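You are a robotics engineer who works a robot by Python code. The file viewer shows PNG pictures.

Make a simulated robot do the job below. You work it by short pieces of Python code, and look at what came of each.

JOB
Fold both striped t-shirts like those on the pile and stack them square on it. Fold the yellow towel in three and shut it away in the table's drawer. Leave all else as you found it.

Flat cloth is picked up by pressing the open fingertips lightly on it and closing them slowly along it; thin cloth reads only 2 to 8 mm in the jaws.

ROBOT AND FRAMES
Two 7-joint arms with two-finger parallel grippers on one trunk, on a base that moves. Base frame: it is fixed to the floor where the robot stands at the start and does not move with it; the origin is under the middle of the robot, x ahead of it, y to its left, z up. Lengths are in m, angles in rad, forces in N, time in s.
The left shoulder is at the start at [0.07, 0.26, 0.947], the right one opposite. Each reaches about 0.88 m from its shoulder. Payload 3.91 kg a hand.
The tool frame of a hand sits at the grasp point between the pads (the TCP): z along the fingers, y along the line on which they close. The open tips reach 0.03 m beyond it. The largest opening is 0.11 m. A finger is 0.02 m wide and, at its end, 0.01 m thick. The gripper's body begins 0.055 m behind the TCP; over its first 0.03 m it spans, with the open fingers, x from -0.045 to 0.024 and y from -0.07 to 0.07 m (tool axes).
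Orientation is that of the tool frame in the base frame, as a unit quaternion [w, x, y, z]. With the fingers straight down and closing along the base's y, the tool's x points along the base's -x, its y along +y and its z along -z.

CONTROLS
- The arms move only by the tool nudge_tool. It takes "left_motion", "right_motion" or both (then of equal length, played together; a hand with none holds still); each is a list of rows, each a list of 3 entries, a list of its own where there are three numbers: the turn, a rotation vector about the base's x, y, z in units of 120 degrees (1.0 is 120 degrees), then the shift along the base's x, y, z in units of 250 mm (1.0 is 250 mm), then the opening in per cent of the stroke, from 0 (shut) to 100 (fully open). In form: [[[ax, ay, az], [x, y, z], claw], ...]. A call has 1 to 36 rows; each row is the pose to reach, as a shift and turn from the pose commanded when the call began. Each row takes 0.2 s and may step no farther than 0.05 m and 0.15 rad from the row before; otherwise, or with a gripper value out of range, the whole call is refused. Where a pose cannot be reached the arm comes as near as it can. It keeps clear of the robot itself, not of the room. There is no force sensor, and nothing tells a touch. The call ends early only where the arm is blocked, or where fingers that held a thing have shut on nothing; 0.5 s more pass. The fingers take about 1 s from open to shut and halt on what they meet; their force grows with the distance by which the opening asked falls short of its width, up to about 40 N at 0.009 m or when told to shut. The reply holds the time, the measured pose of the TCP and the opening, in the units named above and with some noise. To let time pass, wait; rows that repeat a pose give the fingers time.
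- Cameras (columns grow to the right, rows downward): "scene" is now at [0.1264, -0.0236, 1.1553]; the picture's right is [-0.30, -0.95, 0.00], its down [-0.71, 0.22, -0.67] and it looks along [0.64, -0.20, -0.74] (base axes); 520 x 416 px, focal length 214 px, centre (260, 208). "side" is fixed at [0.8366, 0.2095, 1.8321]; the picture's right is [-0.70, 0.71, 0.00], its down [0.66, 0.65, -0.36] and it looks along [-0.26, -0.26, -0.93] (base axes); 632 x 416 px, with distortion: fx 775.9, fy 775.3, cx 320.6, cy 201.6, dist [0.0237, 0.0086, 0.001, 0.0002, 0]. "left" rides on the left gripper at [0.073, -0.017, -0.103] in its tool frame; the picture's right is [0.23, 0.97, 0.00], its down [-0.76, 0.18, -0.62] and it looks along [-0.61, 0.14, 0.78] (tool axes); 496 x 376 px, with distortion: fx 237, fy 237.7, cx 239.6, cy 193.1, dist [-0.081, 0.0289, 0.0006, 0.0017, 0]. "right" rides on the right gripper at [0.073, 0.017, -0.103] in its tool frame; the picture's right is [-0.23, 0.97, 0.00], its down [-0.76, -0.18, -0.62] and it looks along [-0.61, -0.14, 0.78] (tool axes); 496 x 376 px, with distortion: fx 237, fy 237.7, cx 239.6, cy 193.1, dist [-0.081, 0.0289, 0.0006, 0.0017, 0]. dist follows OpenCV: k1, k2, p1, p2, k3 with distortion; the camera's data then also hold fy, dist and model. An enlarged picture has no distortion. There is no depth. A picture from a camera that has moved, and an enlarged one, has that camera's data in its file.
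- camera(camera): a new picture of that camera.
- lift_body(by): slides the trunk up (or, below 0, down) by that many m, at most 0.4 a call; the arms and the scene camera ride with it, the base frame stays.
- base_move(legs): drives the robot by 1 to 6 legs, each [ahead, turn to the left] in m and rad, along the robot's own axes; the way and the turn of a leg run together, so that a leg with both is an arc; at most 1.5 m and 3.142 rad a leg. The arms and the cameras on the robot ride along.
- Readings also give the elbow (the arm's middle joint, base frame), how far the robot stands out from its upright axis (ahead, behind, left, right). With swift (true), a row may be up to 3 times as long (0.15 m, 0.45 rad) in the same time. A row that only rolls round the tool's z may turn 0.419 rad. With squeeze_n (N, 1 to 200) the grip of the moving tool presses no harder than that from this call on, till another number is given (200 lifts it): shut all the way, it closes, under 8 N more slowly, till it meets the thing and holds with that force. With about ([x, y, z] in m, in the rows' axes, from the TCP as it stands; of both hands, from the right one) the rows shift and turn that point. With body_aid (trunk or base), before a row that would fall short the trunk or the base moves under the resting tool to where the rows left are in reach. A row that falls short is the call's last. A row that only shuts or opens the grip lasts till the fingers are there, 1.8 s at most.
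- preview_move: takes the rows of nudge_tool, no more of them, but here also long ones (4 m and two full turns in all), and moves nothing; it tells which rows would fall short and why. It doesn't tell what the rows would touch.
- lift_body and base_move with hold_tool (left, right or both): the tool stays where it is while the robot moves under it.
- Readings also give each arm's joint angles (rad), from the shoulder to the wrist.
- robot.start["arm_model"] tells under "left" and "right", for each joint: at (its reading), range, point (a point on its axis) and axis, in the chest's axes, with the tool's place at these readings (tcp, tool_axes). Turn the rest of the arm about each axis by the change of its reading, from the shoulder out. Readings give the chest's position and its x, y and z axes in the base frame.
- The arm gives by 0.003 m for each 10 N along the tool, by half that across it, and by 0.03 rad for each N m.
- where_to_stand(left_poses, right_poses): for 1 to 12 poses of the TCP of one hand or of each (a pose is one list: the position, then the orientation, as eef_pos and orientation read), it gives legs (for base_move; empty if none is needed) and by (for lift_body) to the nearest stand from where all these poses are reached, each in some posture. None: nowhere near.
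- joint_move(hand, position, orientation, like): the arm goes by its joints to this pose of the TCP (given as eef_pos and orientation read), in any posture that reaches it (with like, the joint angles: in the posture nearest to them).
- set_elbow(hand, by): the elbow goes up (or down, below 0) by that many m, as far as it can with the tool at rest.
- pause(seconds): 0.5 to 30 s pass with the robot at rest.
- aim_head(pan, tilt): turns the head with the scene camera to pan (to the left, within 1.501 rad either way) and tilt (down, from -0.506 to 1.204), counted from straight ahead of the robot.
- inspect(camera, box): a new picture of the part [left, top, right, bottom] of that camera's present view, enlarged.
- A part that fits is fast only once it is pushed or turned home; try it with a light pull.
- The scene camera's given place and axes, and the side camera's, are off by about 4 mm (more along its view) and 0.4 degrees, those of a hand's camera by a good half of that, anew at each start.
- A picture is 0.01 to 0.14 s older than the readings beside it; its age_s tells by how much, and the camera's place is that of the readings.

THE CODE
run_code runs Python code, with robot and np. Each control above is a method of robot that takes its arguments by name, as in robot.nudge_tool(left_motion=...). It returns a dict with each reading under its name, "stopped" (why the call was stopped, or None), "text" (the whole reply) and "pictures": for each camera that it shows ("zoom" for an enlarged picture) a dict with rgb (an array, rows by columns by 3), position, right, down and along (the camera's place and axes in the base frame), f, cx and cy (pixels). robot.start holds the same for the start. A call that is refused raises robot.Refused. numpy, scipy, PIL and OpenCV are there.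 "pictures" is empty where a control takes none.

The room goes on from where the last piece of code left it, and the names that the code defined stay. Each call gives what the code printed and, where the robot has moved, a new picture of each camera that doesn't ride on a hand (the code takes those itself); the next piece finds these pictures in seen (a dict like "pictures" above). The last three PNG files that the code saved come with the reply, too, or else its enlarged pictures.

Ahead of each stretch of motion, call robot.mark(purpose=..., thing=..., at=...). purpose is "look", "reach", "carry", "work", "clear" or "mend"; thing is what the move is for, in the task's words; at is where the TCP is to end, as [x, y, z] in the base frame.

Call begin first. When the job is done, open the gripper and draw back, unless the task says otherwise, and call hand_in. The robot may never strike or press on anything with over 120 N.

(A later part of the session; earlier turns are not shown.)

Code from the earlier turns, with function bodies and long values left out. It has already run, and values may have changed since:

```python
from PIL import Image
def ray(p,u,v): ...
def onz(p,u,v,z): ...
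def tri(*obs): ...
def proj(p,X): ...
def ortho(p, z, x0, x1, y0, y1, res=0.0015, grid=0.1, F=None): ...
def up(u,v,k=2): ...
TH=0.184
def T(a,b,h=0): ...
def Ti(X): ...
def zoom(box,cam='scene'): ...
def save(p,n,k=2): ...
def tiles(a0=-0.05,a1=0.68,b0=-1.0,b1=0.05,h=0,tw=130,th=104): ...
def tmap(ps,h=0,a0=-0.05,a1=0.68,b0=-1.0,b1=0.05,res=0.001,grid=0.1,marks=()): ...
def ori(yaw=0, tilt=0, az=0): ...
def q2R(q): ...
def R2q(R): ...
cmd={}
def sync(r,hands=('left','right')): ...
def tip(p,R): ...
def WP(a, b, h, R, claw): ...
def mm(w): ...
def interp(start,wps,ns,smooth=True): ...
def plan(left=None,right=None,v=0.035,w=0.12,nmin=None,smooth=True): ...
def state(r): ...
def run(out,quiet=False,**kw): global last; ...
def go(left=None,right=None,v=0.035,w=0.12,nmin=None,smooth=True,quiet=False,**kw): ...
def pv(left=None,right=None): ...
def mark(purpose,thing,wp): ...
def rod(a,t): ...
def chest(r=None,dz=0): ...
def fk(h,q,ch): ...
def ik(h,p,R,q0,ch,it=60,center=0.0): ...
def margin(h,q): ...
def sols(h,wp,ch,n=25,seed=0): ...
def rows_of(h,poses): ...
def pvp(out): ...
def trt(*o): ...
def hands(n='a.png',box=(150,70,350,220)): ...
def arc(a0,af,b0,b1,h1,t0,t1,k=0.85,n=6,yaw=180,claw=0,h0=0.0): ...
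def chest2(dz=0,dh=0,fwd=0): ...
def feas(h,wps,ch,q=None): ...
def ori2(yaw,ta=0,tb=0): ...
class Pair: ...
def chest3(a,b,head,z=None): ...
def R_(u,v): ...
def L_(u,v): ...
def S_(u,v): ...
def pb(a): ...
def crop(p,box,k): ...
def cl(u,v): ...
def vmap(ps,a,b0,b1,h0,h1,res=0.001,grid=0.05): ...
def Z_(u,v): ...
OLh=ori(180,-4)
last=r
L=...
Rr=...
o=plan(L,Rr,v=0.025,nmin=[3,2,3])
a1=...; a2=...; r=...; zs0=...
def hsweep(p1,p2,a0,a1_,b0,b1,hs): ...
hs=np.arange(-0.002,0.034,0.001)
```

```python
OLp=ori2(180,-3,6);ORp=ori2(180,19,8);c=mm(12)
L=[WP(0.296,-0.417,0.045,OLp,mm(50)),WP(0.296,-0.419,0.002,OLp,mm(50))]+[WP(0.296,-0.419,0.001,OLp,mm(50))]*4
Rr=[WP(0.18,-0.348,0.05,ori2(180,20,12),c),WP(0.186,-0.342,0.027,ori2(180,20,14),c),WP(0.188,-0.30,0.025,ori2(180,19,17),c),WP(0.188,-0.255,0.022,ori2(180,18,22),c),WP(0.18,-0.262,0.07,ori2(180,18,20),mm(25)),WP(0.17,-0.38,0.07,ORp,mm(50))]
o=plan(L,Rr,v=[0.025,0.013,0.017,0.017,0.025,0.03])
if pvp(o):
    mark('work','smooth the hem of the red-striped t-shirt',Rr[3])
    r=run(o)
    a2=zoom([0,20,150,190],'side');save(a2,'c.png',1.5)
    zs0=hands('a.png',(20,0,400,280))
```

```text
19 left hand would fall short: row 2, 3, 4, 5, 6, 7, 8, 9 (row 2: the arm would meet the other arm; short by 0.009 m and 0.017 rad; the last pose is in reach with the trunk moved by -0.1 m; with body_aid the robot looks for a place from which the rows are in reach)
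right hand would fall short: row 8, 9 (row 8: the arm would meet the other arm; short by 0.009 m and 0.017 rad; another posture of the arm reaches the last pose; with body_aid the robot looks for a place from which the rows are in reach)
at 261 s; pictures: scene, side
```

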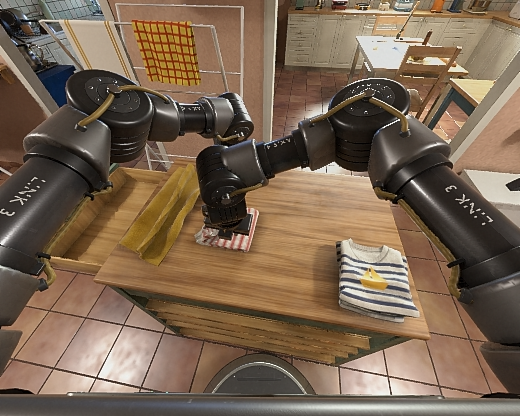

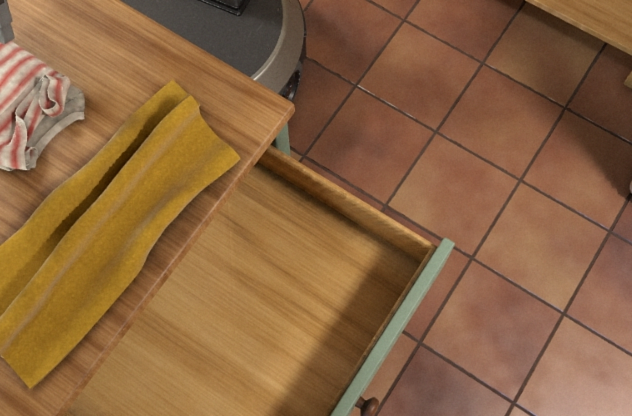

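```python
Rr=[WP(0.175,-0.348,0.052,ori2(180,27,16),c),WP(0.186,-0.342,0.028,ori2(180,29,18),c),WP(0.188,-0.30,0.026,ori2(180,27,21),c),WP(0.188,-0.255,0.023,ori2(180,22,26),c),WP(0.175,-0.262,0.07,ori2(180,22,26),mm(25)),WP(0.16,-0.38,0.07,ori2(180,24,12),mm(50))]
o=plan(L,Rr,v=[0.025,0.013,0.017,0.017,0.025,0.03])
if pvp(o):
    mark('work','smooth the hem of the red-striped t-shirt',Rr[3])
    r=run(o)
    a2=zoom([0,20,150,190],'side');save(a2,'c.png',1.5)
    zs0=hands('a.png',(20,0,400,280))
```

```text
l tip [ 0.2962 -0.4213  0.0021] err [ 0.2 -2.4  1.1] ang 0.003 grip 0.0503 q [ 1.64 -0.35 -2.53  0.81 -0.93  0.68 -0.42]
r tip [ 0.1874 -0.3167  0.027 ] err [ 25.9  59.4 -45. ] ang 0.155 grip 0.0122 q [ 1.77 -0.38 -2.28  1.59 -0.75 -0.43  0.56]
t 265.5 chest z 1.219 stopped None
at 266 s; pictures: scene, side, c.png, a.png
```

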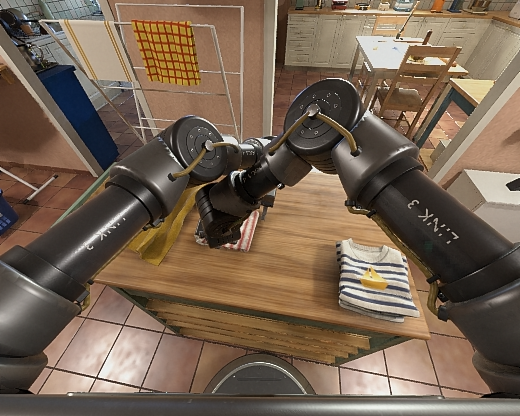

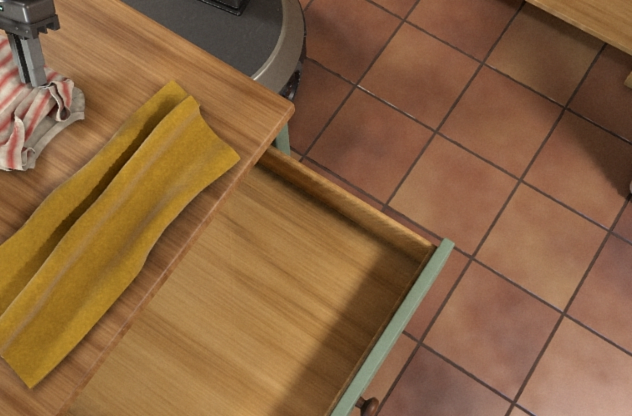

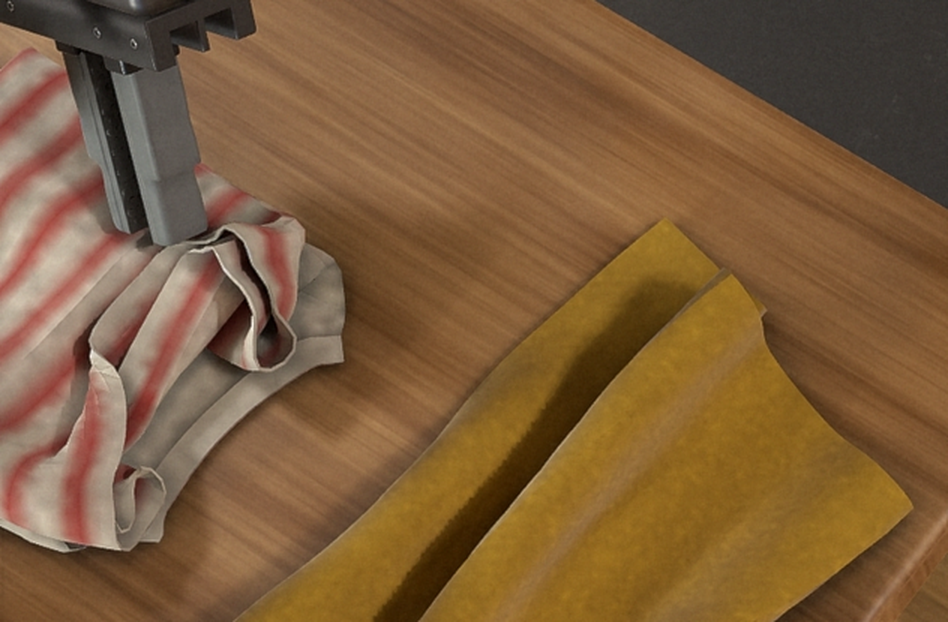

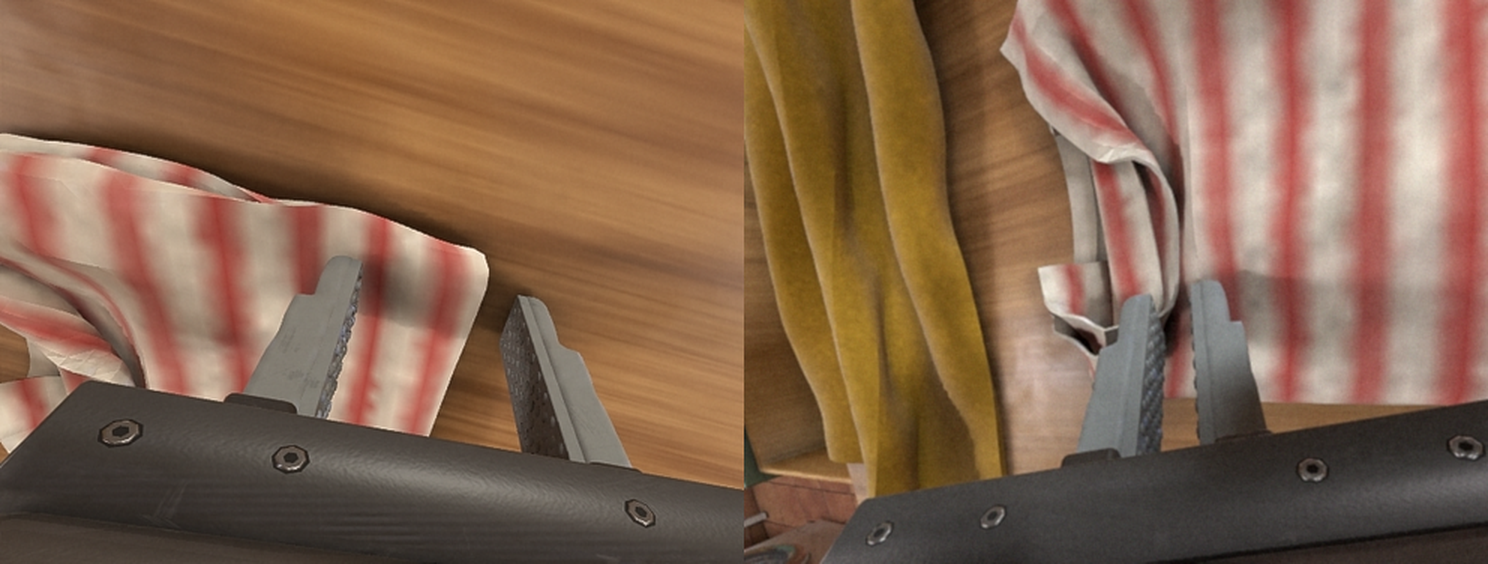

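```python
print(last['text'])
```

```text
time: 265.5
left_eef_pos: [0.8464, -0.5699, 0.8569]
left_orientation: [-0.051, 0.994, 0.092, -0.03]
left_grip_width: 0.0503
left_joint angles: [1.635, -0.346, -2.534, 0.808, -0.932, 0.675, -0.417]
left_elbow: [0.634, -0.541, 1.216]
right_eef_pos: [0.7066, -0.4963, 0.8768]
right_orientation: [-0.194, 0.952, 0.088, 0.221]
right_grip_width: 0.0122
right_joint angles: [1.766, -0.382, -2.276, 1.592, -0.75, -0.431, 0.56]
right_elbow: [0.695, -0.745, 1.266]
right hand out of reach, approached as far as the arm can: row 10 (row 10: the arm would meet the other arm; short by 0.016 m and 0.017 rad)
left joints allow a turn about the tool's z of: [2.618, 0.0]
right joints allow a turn about the tool's z of: [0.0, -3.491]
trunk travel left (down, up): [-0.729, 0.211]
robot x, y, heading: [0.273, -0.792, 0.346]
stands out: [0.72, 0.28, 0.33, 0.33]
chest position: [0.277, -0.7917, 1.2194]
chest axes: [[0.9412, 0.338, 0.0], [-0.338, 0.9412, 0.0], [0.0001, 0.0, 1.0]]
head pan, tilt: [0.002, 0.852]
at 266 s; pictures: none, as the robot has not moved
```

```python
def run(out,quiet=False,**kw):
    global last
    N=len(next(iter(out.values())));k=int(np.ceil(N/36));cuts=np.linspace(0,N,k+1).astype(int)
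    for i,j in zip(cuts[:-1],cuts[1:]):
        r=robot.nudge_tool(**{h+'_motion':rows_of(h,ps[i:j]) for h,ps in out.items()},**kw);last=r
        for h,ps in out.items(): cmd[h]=list(ps[j-1])
        if r['stopped'] or 'out of reach' in r['text']:
            print('STOPPED',[l for l in r['text'].split('\n') if 'reach' in l or 'stopped' in l]);print(state(r));sync(r,out.keys());raise RuntimeError('stopped')
    if not quiet: print(state(r))
    return r
sync(last,['right']);cmd['right'][2]=mm(12)
print(robot.preview_move(right_motion=[[[0,0,0],[0,0,0],mm(12)]])['text'])
L=[WP(0.297,-0.415,0.035,OLp,mm(50)),WP(0.31,-0.36,0.06,ori2(180,-2,-4),mm(50)),WP(0.31,-0.33,0.065,ori2(180,-2,-6),mm(50)),WP(0.31,-0.33,0.07,ori2(180,-2,-6),mm(50)),WP(0.30,-0.41,0.05,OLp,mm(50))]
Rr=[WP(0.188,-0.315,0.026,ori2(180,27,21),c),WP(0.188,-0.285,0.024,ori2(180,24,23),c),WP(0.188,-0.252,0.022,ori2(180,21,26),c),WP(0.175,-0.26,0.07,ori2(180,21,26),mm(25)),WP(0.168,-0.405,0.06,ori2(180,20,9),mm(50))]
o=plan(L,Rr,v=[0.02,0.025,0.017,0.025,0.03])
if pvp(o):
    r=run(o)
    a2=zoom([0,20,150,190],'side');save(a2,'c.png',1.5)
    zs0=hands('a.png',(20,0,400,280))
    Image.fromarray(np.hstack([np.array(tmap(p,0.01,0.1,0.36,-0.47,-0.21,0.0006,0.05)) for p in (zs0[0],zs0[1],a2)])).save('b.png')
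```

```text
every row is in reach
l tip [ 0.2997 -0.4123  0.05  ] err [-0.3 -2.1  0. ] ang 0.006 grip 0.0503 q [ 1.68 -0.29 -2.32  0.77 -1.18  0.6  -0.62]
r tip [ 0.1685 -0.405   0.0605] err [0.6 0.  0.5] ang 0.002 grip 0.0503 q [ 1.7  -0.14 -1.94  1.78 -1.19 -0.33  0.5 ]
t 270.1 chest z 1.220 stopped None
at 270 s; pictures: scene, side, c.png, a.png, b.png
```

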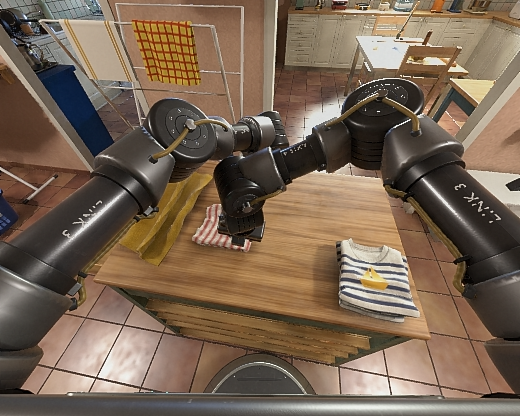

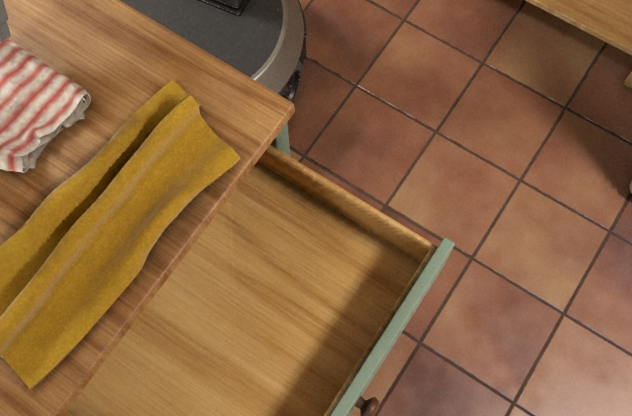

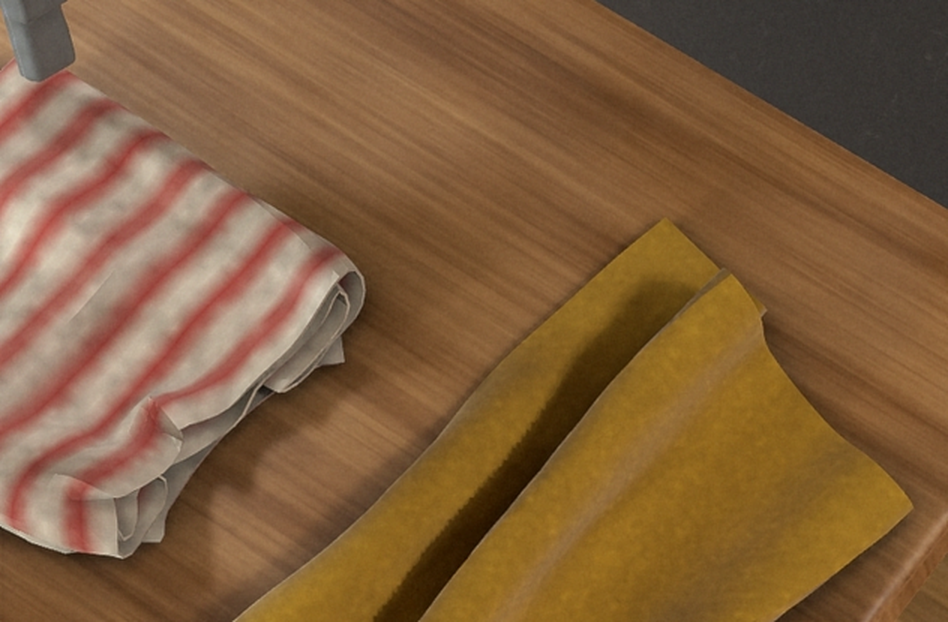

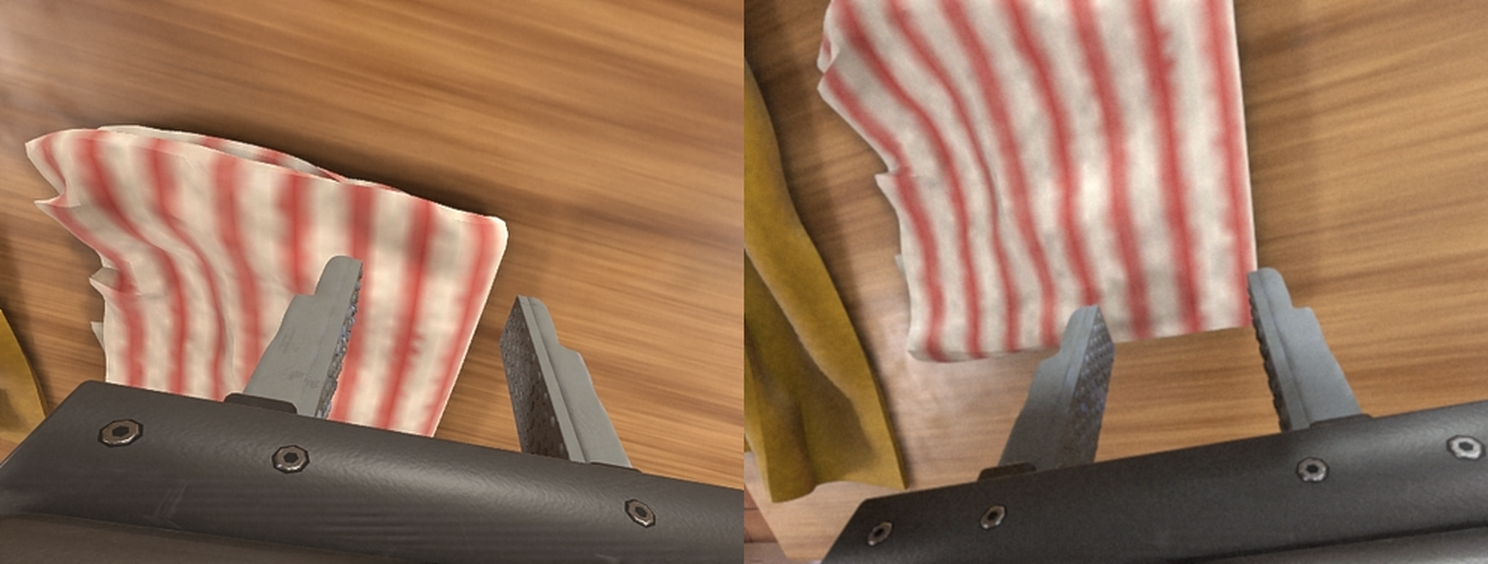

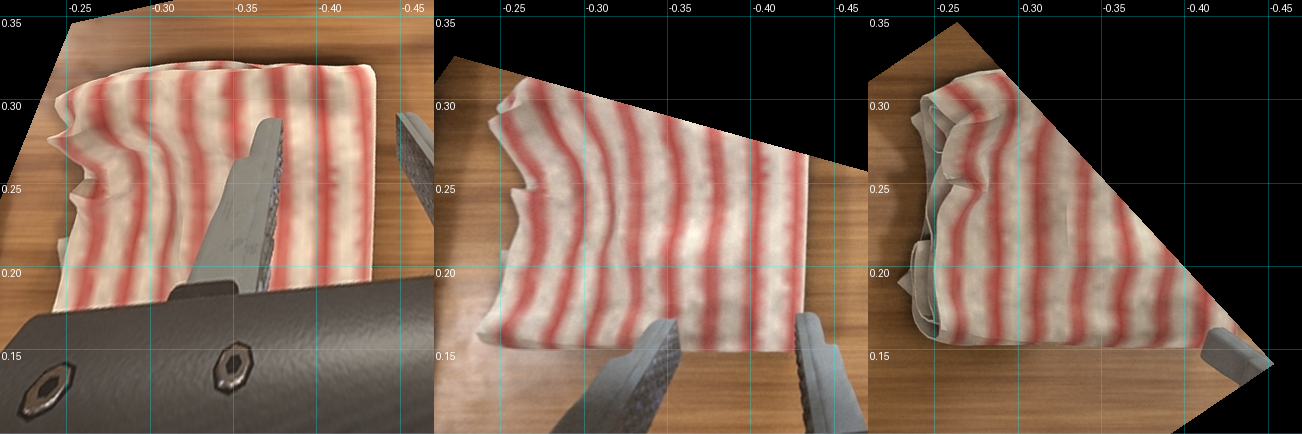

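```python
sync(last);cmd['left'][2]=cmd['right'][2]=mm(50)
OLp=ori2(179,-3,6);ORp=ori2(179,19,8)
L=[WP(0.297,-0.416,0.035,OLp,mm(50)),WP(0.297,-0.416,0.0,OLp,mm(50))];Rr=[WP(0.174,-0.413,0.036,ORp,mm(50)),WP(0.174,-0.413,0.002,ORp,mm(50))]
o=plan(L,Rr,v=[0.02,0.012])
if pvp(o):
    mark('reach','fold edge of the folded red-striped t-shirt',L[-1])
    r=run(o)
    zs0=hands('a.png',(110,40,390,250))
    r=go([WP(0.297,-0.403,0.0,OLp,0)]*2,[WP(0.174,-0.400,0.0015,ORp,0)]*2,nmin=[10,2],smooth=False)
    zs0=hands('b.png',(110,40,390,250))
```

```text
5 left hand would fall short: row 5 (row 5: the arm would meet the other arm; short by 0.013 m and 0.0 rad; another posture of the arm reaches the last pose; with body_aid the robot looks for a place from which the rows are in reach)
at 270 s; pictures: scene, side
```

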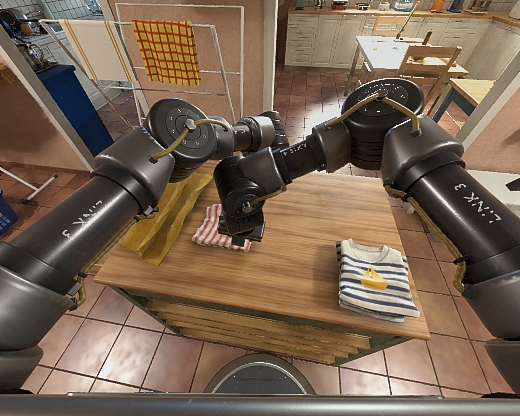

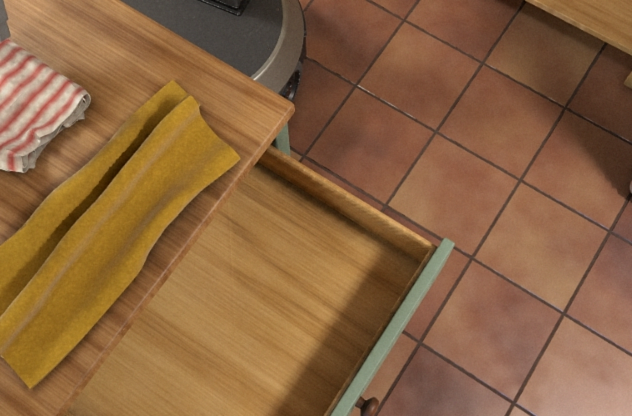

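```python
mark('reach','fold edge of the folded red-striped t-shirt',L[-1])
r=robot.base_move(legs=[[0,np.radians(-6)]],hold_tool='both');last=r;print(state(r));sync(r)
OLp=ori2(179,-4,6)
L=[WP(0.297,-0.416,0.035,OLp,mm(50)),WP(0.297,-0.416,0.0,OLp,mm(50))]
o=plan(L,Rr,v=[0.02,0.012])
if pvp(o):
    r=run(o)
    zs0=hands('a.png',(110,40,390,250))
    r=go([WP(0.297,-0.403,0.0,OLp,0)]*2,[WP(0.174,-0.400,0.0015,ORp,0)]*2,nmin=[10,2],smooth=False)
    zs0=hands('b.png',(110,40,390,250))
```

```text
l tip [ 0.3002 -0.4113  0.05  ] err [0.3 0.7 0. ] ang 0.012 grip 0.0503 q [ 1.71 -0.09 -2.24  1.03 -1.16  0.45 -0.48]
r tip [ 0.1684 -0.4056  0.0601] err [ 0.  -0.5 -0.3] ang 0.005 grip 0.0503 q [ 1.69 -0.24 -1.93  1.66 -1.16 -0.3   0.38]
t 272.1 chest z 1.223 stopped None
l tip [ 0.2966 -0.4156  0.0023] err [-0.3  0.2  2.2] ang 0.006 grip 0.0503 q [ 1.6  -0.13 -2.25  0.9  -1.16  0.44 -0.56]
r tip [ 0.1733 -0.413   0.0042] err [-0.8 -0.   2.1] ang 0.006 grip 0.0503 q [ 1.58 -0.24 -2.01  1.58 -1.1  -0.36  0.32]
t 273.5 chest z 1.222 stopped None
l tip [ 0.2961 -0.4048  0.0029] err [-0.9 -1.6  2.9] ang 0.008 grip 0.0088 q [ 1.61 -0.09 -2.23  0.94 -1.16  0.42 -0.56]
r tip [ 0.1735 -0.4011  0.0043] err [-0.8 -1.3  2.7] ang 0.009 grip 0.0088 q [ 1.57 -0.27 -2.    1.53 -1.1  -0.35  0.31]
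t 276.9 chest z 1.221 stopped None
at 277 s; pictures: scene, side, a.png, b.png
```

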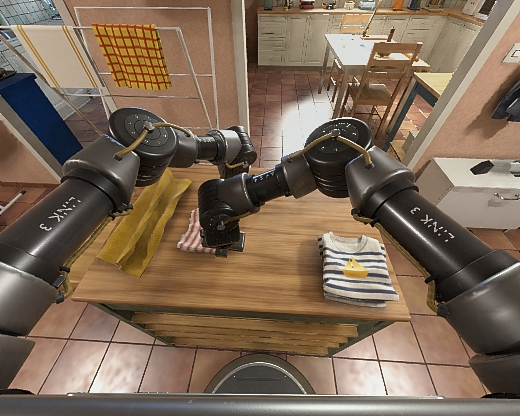

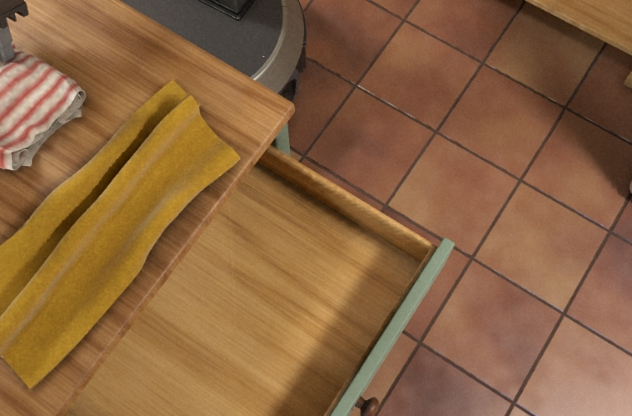

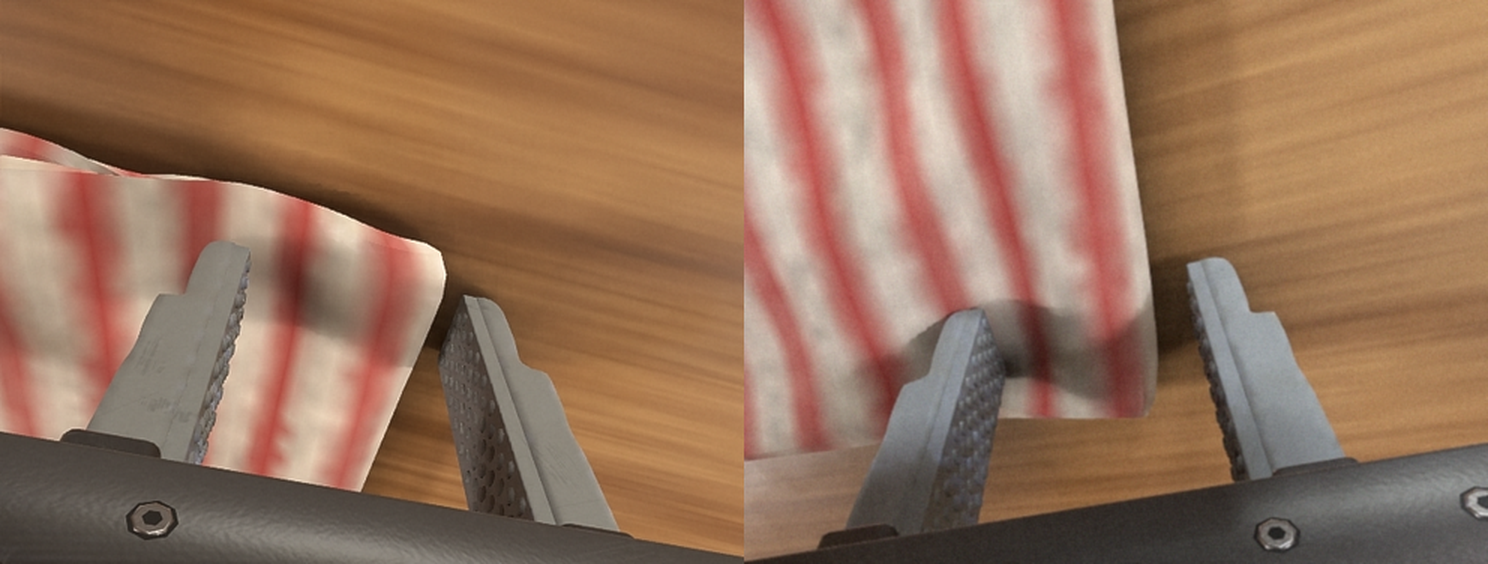

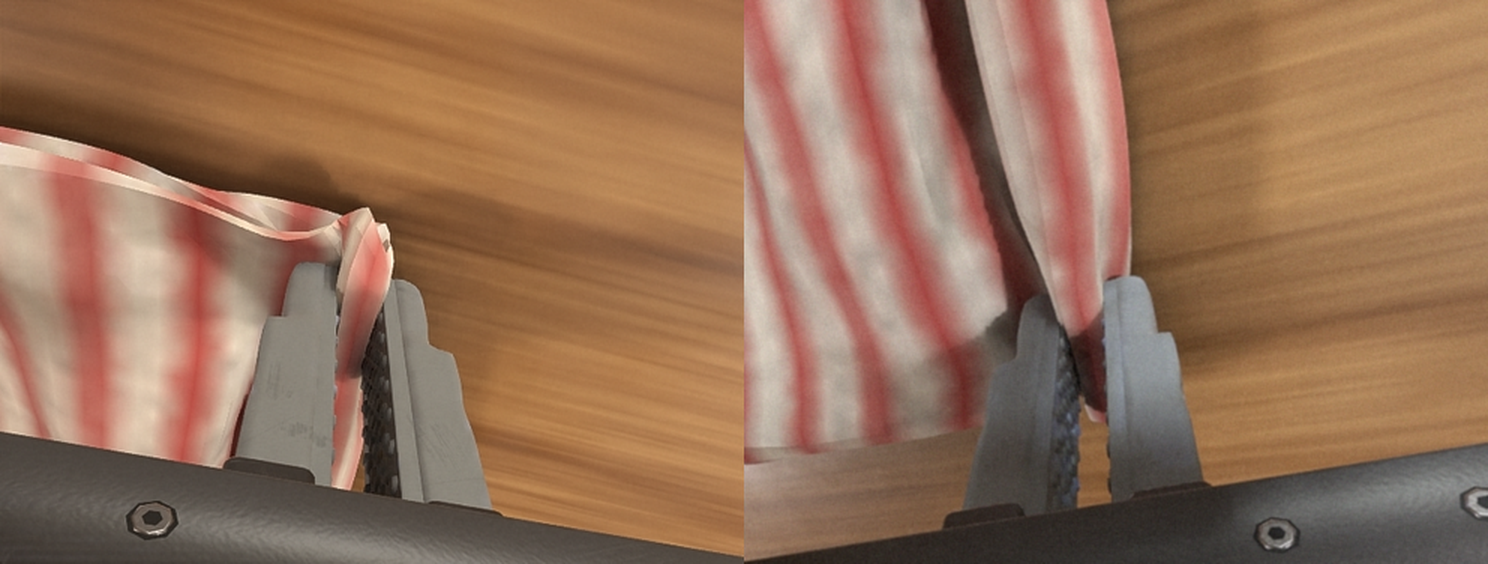

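```python
PR=Pair();print(Ti(PR.c),PR.phi,PR.w)
L,Rr=PR.path([(0.23,-0.415,0.06,PR.phi,0),(0.225,-0.435,0.16,8,-2),(0.215,-0.46,0.245,40,-6),(0.21,-0.48,0.262,75,-7),(0.21,-0.49,0.262,105,-7)])
o=plan(L,Rr,v=0.028,w=0.1)
if pvp(o):
    mark('carry','folded red-striped t-shirt to the pile',WP(0.06,-0.773,0.07,OLp,0))
    r=run(o)
    zs0=hands('b.png',(0,0,496,376))
    save(zoom([180,120,320,280]),'a.png')
    x,y,h=r['robot x, y, heading'];print(Ti([x,y,0]),np.degrees(h-TH))
```

```text
[ 0.2355 -0.4015  0.0008] -1.3971810272964034 0.12303657992645929
l tip [ 0.1943 -0.4291  0.2622] err [0.2 1.5 0.2] ang 0.002 grip 0.0082 q [ 2.12  0.24 -1.85  1.78 -1.24  0.46  1.77]
r tip [ 0.2259 -0.5486  0.2617] err [ 0.1  0.8 -0.3] ang 0.005 grip 0.0078 q [ 2.04  0.27 -1.86  1.6  -1.06  0.6  -1.9 ]
t 283.5 chest z 1.223 stopped None
[-0.3014 -0.5423 -0.825 ] 2.9793805346802804
at 284 s; pictures: scene, side, b.png, a.png
```

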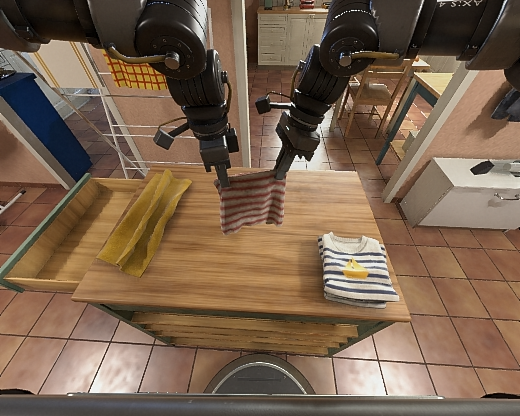

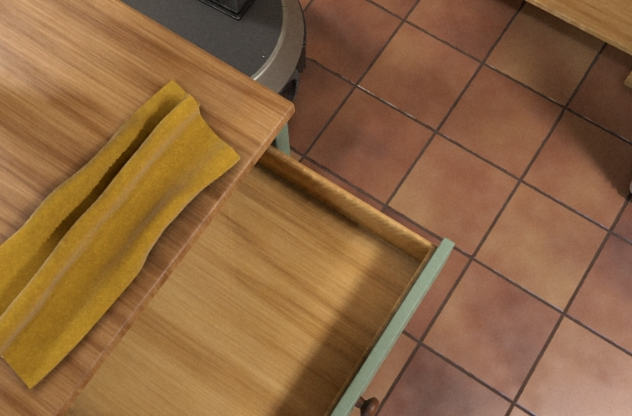

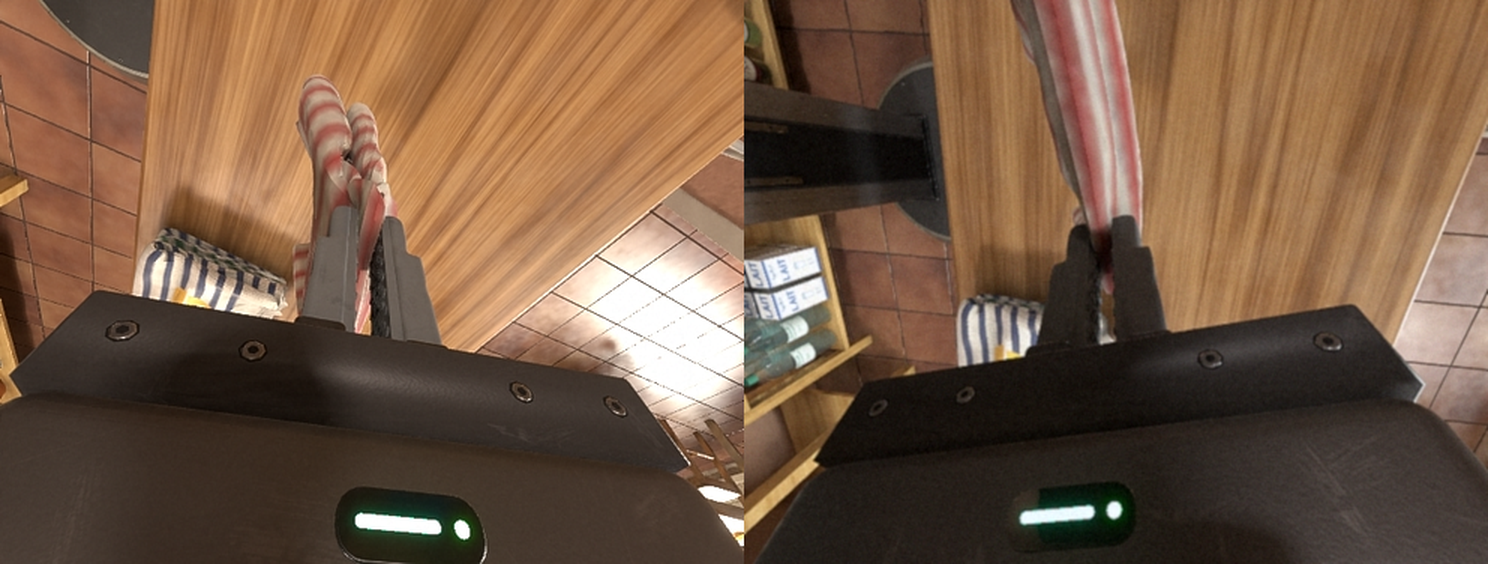

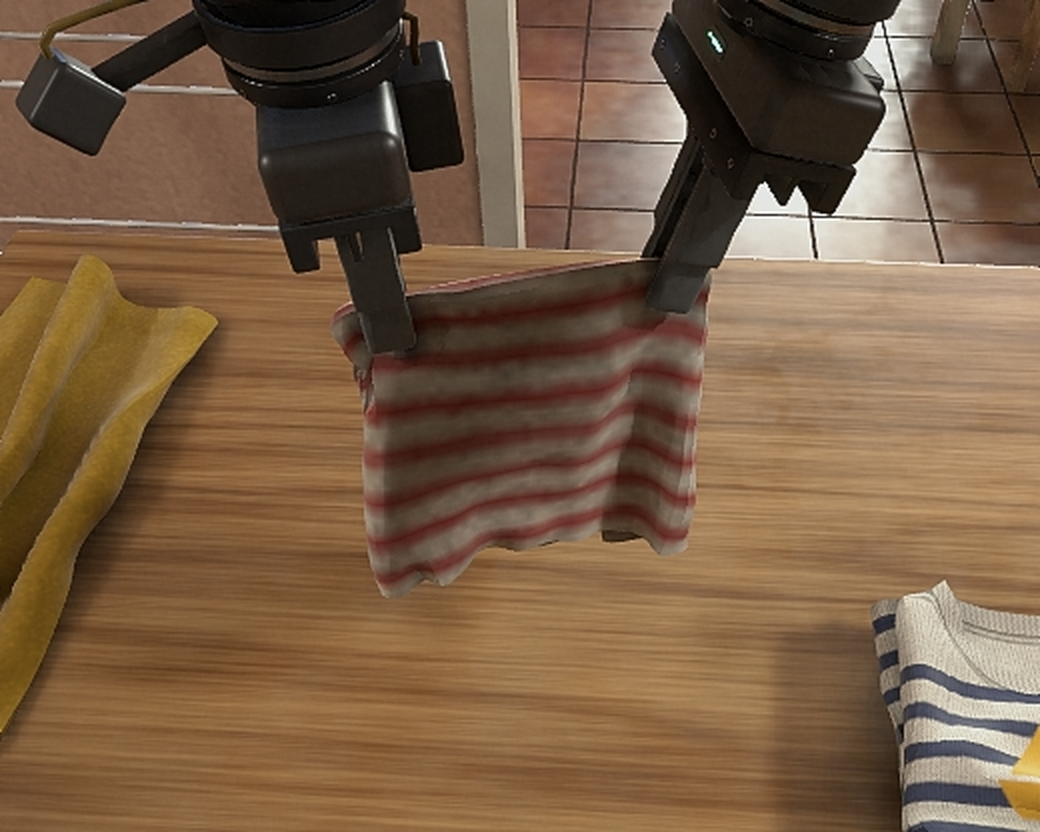

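```python
mark('carry','folded red-striped t-shirt to the pile',WP(0.06,-0.773,0.07,OLp,0))
r=robot.base_move(legs=[[-0.09,np.radians(-31)]]);last=r;sync(r);print(state(r))
x,y,h=r['robot x, y, heading'];print(Ti([x,y,0]),np.degrees(h-TH))
L,Rr=PR.path([(0.16,-0.78,0.265,81,-18),(0.24,pb(0.24),0.25,87,-32)])
o=plan(L,Rr,v=0.025,w=0.09)
if pvp(o):
    r=run(o)
    zs0=hands('b.png',(0,0,496,376))
    a1=zoom([180,130,330,280]);save(a1,'a.png')
```

```text
l tip [ 0.092  -0.6803  0.2624] err [0. 0. 0.] ang 0.000 grip 0.0082 q [ 2.12  0.24 -1.85  1.78 -1.24  0.46  1.77]
r tip [ 0.0581 -0.7994  0.2618] err [0. 0. 0.] ang 0.000 grip 0.0078 q [ 2.04  0.27 -1.86  1.6  -1.06  0.6  -1.9 ]
t 286.8 chest z 1.223 stopped None
[-0.3928 -0.5203 -0.825 ] -27.15819948920102
l tip [ 0.2443 -0.7198  0.2496] err [ 1.1  0.7 -0.4] ang 0.004 grip 0.0082 q [ 2.1   0.1  -2.08  1.49 -1.19  0.1   1.77]
r tip [ 0.2381 -0.8421  0.2498] err [ 1.4  1.3 -0.2] ang 0.005 grip 0.0078 q [ 1.93  0.07 -2.05  1.02 -0.77  0.57 -2.43]
t 289.2 chest z 1.223 stopped None
at 290 s; pictures: scene, side, b.png, a.png
```

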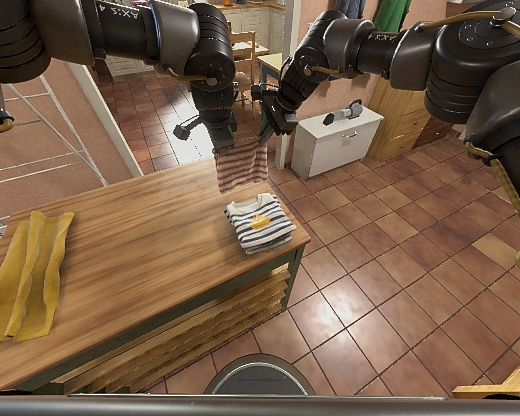

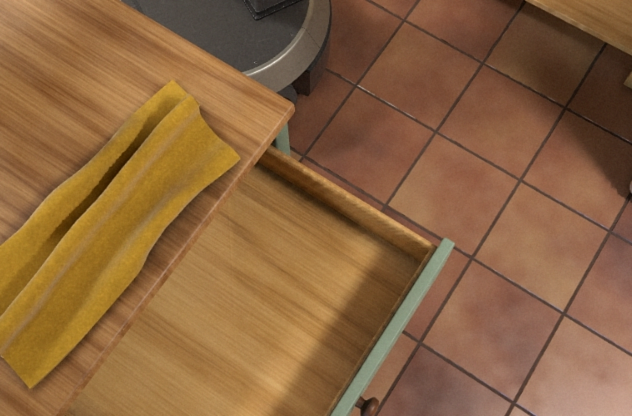

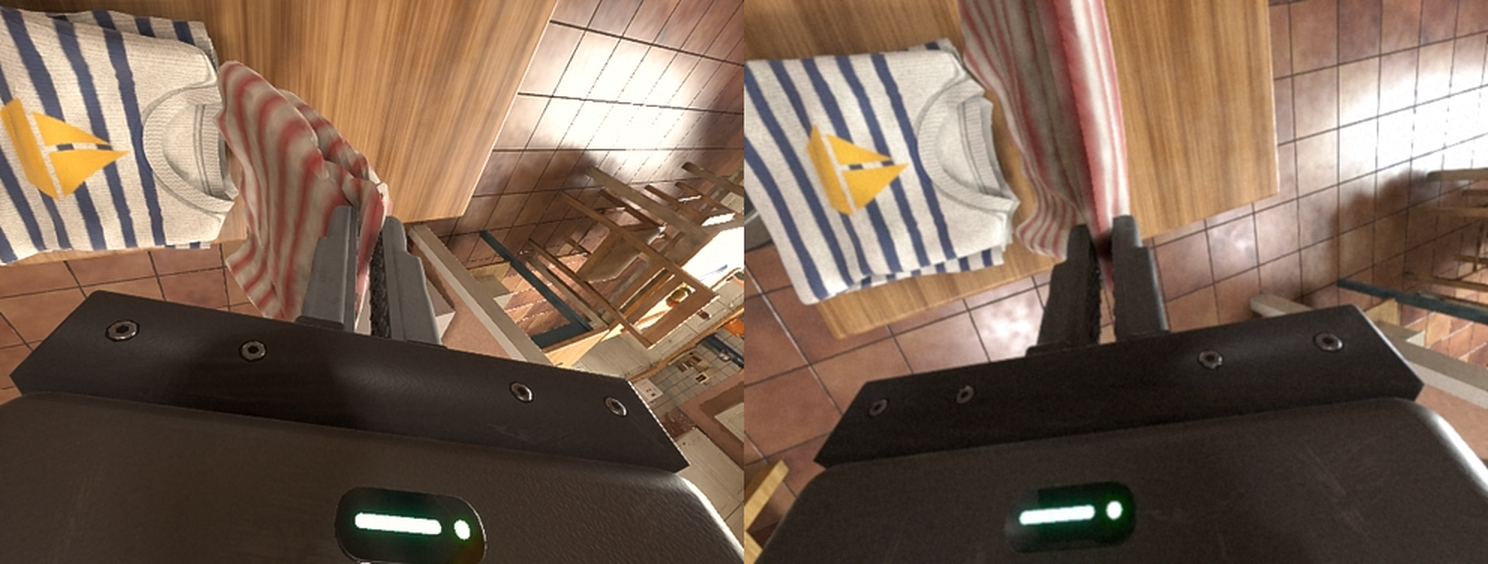

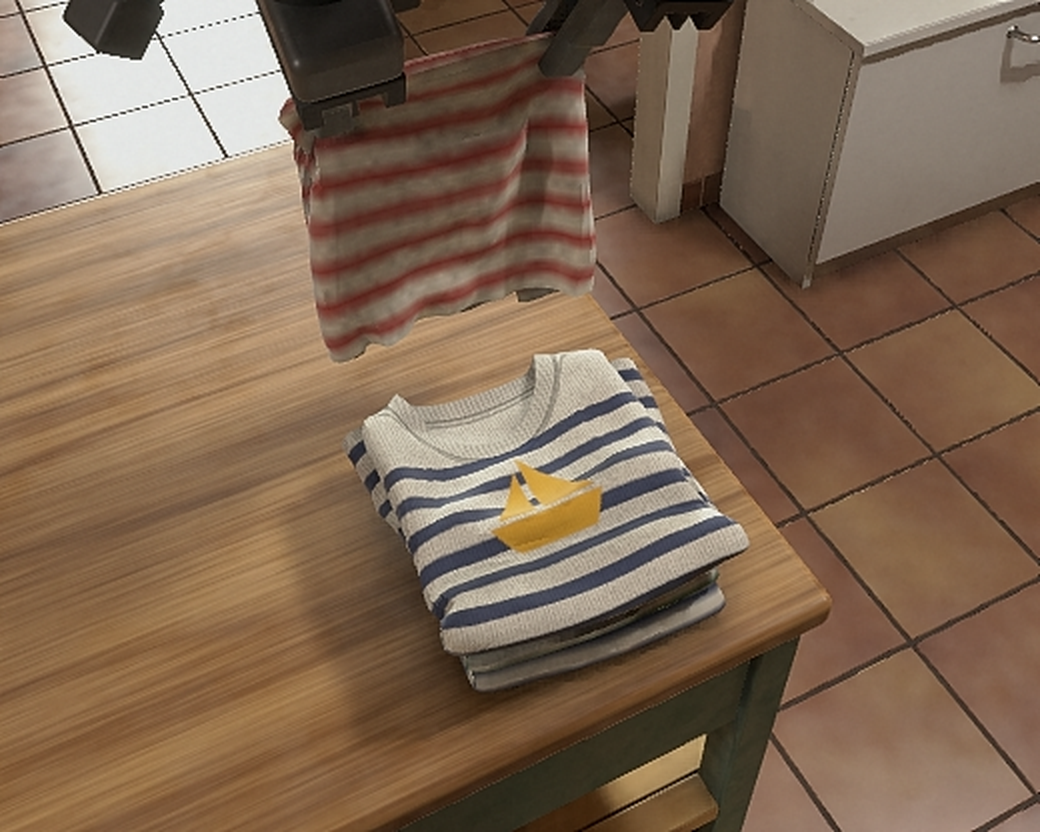

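```python
ZL,ZR=zs0
print('hem left',trt(S_(335,360),L_(225,65)))
print('hem right',trt(S_(590,293),L_(226,262),R_(1015,232)))
print('collar L',trt(S_(398,396),L_(218,85),R_(980,95)))
print('collar R',trt(S_(538,355),L_(236,203),R_(1018,205)))
print('sail top',trt(S_(519,460),L_(125,153),R_(907,167)))
print('boat L',trt(S_(493,528),L_(20,100),R_(815,125)),'boat R',trt(S_(601,488),L_(62,200),R_(848,215)))
print('NR',trt(S_(745,545),R_(808,303)))
print(state(last))
```

```text
hem left (array([ 0.2105, -0.6913,  0.1174]), array([0.7, 0.7]))
hem right (array([ 0.2025, -0.8508,  0.1074]), array([4.4, 4.1, 5.3]))
collar L (array([ 0.2179, -0.7284,  0.0528]), array([6.4, 9.7, 6.9]))
collar R (array([ 0.2211, -0.8289,  0.0465]), array([2.1, 2.8, 2.1]))
sail top (array([ 0.1414, -0.7753,  0.0522]), array([2.1, 3.3, 2.5]))
boat L (array([ 0.0954, -0.7359,  0.0634]), array([1.7, 2.8, 2.2])) boat R (array([ 0.0912, -0.8031,  0.067 ]), array([0.8, 2. , 2.1]))
NR (array([ 0.0274, -0.863 ,  0.0531]), array([0.8, 0.8]))
l tip [ 0.2443 -0.7198  0.2496] err [ 1.1  0.7 -0.4] ang 0.004 grip 0.0082 q [ 2.1   0.1  -2.08  1.49 -1.19  0.1   1.77]
r tip [ 0.2381 -0.8421  0.2498] err [ 1.4  1.3 -0.2] ang 0.005 grip 0.0078 q [ 1.93  0.07 -2.05  1.02 -0.77  0.57 -2.43]
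t 289.2 chest z 1.223 stopped None
at 290 s; pictures: none, as the robot has not moved
```

```python
L,Rr=PR.path([(0.278,pb(0.278),0.215,87,-42),(0.285,pb(0.285),0.176,87,-44),(0.225,pb(0.225),0.167,87,-44),(0.165,pb(0.165),0.14,87,-44),(0.12,pb(0.12),0.107,87,-44),(0.085,pb(0.085),0.084,87,-44)])
o=plan(L,Rr,v=0.02,w=0.09)
if pvp(o):
    mark('carry','folded red-striped t-shirt onto the pile',L[-1])
    r=run(o)
    zs0=hands('b.png',(0,0,496,376))
    Image.fromarray(np.hstack([np.array(tmap(p,0.07,0,0.3,-0.92,-0.65,0.0007,0.05)) for p in zs0])).save('c.png')
```

```text
l tip [ 0.0886 -0.7123  0.0836] err [ 0.3  0.6 -0.5] ang 0.004 grip 0.0082 q [ 1.87 -0.28 -2.23  1.95 -1.32 -0.39  2.63]
r tip [ 0.0831 -0.8342  0.0836] err [ 1.3  1.4 -0.4] ang 0.004 grip 0.0075 q [ 1.68  0.51 -2.08  1.92 -0.45 -0.3  -2.46]
t 297.6 chest z 1.222 stopped None
at 298 s; pictures: scene, side, b.png, c.png
```

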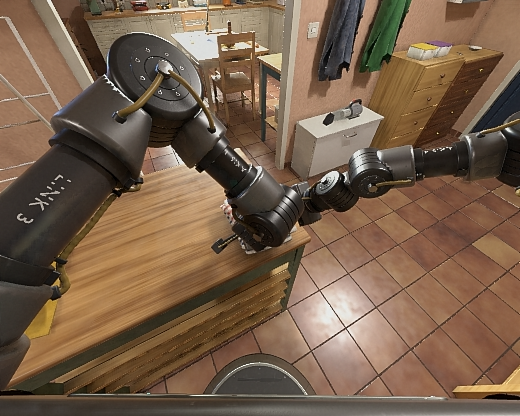

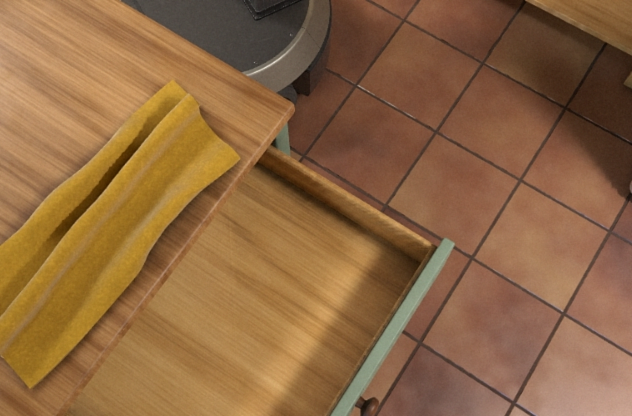

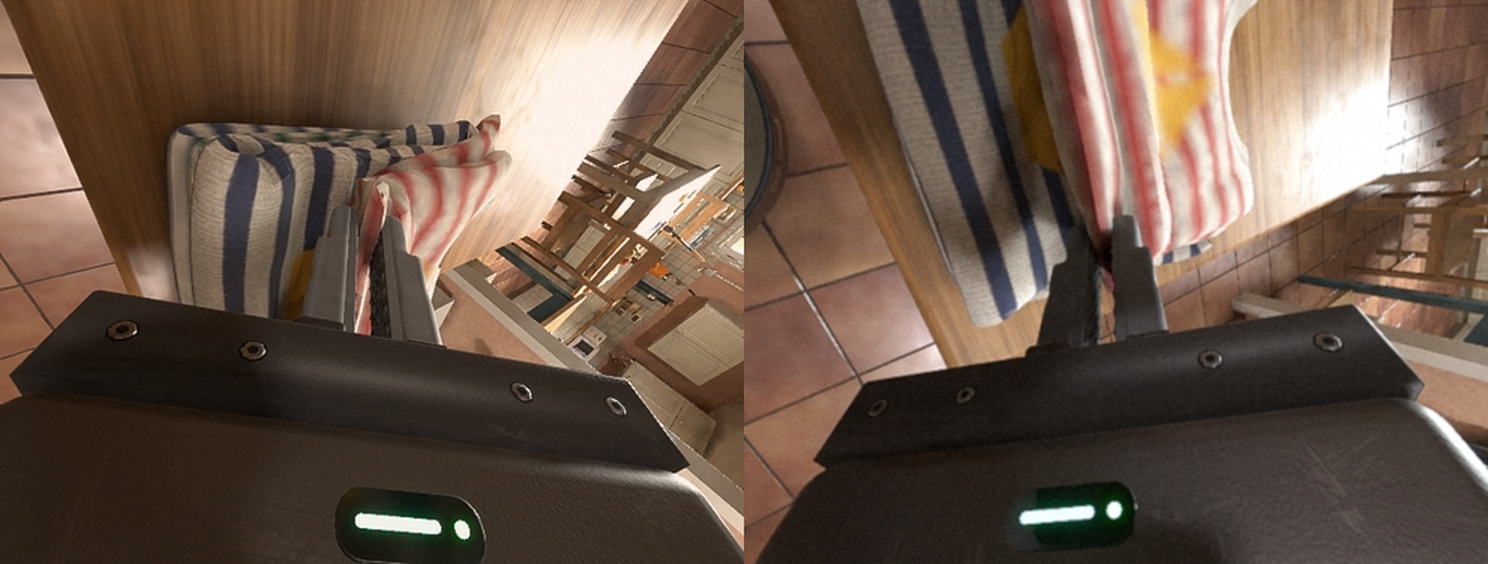

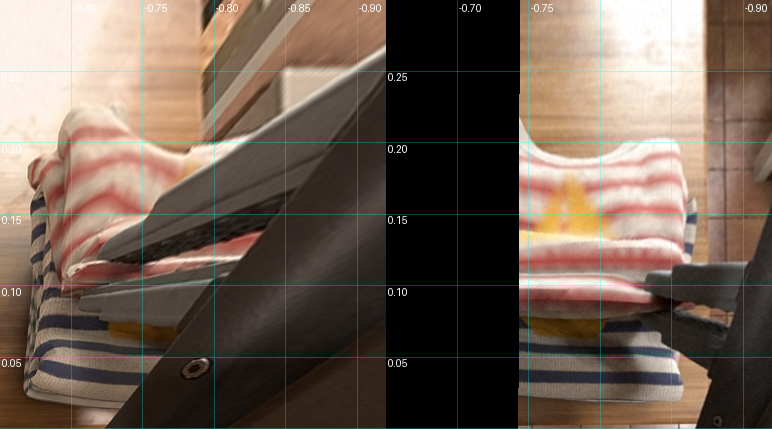

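```python
import inspect as _ins
print(robot.camera(camera='scene')['text'][:1500])
```

```text
taken
at 302 s; pictures: none, as the robot has not moved
```

```python
print(state(last))
p=robot.camera(camera='scene')['pictures']['scene'];save(p,'s.png',2)
pl=robot.camera(camera='left')['pictures']['left'];pr=robot.camera(camera='right')['pictures']['right']
Image.fromarray(np.hstack([pl['rgb'],pr['rgb']])).resize((1488,564),Image.LANCZOS).save('h.png')
z=zoom([195,150,325,254]);save(z,'z.png',1.5)
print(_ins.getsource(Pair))
```

```text
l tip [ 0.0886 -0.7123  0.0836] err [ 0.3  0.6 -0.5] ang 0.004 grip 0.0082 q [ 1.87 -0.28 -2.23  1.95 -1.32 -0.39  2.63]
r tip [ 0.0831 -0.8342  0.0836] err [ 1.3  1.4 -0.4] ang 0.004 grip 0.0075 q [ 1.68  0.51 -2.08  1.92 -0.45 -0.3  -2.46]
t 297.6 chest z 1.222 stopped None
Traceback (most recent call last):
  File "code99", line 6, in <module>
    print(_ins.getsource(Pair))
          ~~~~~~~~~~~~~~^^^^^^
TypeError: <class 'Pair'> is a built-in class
at 307 s; pictures: s.png, h.png, z.png
```

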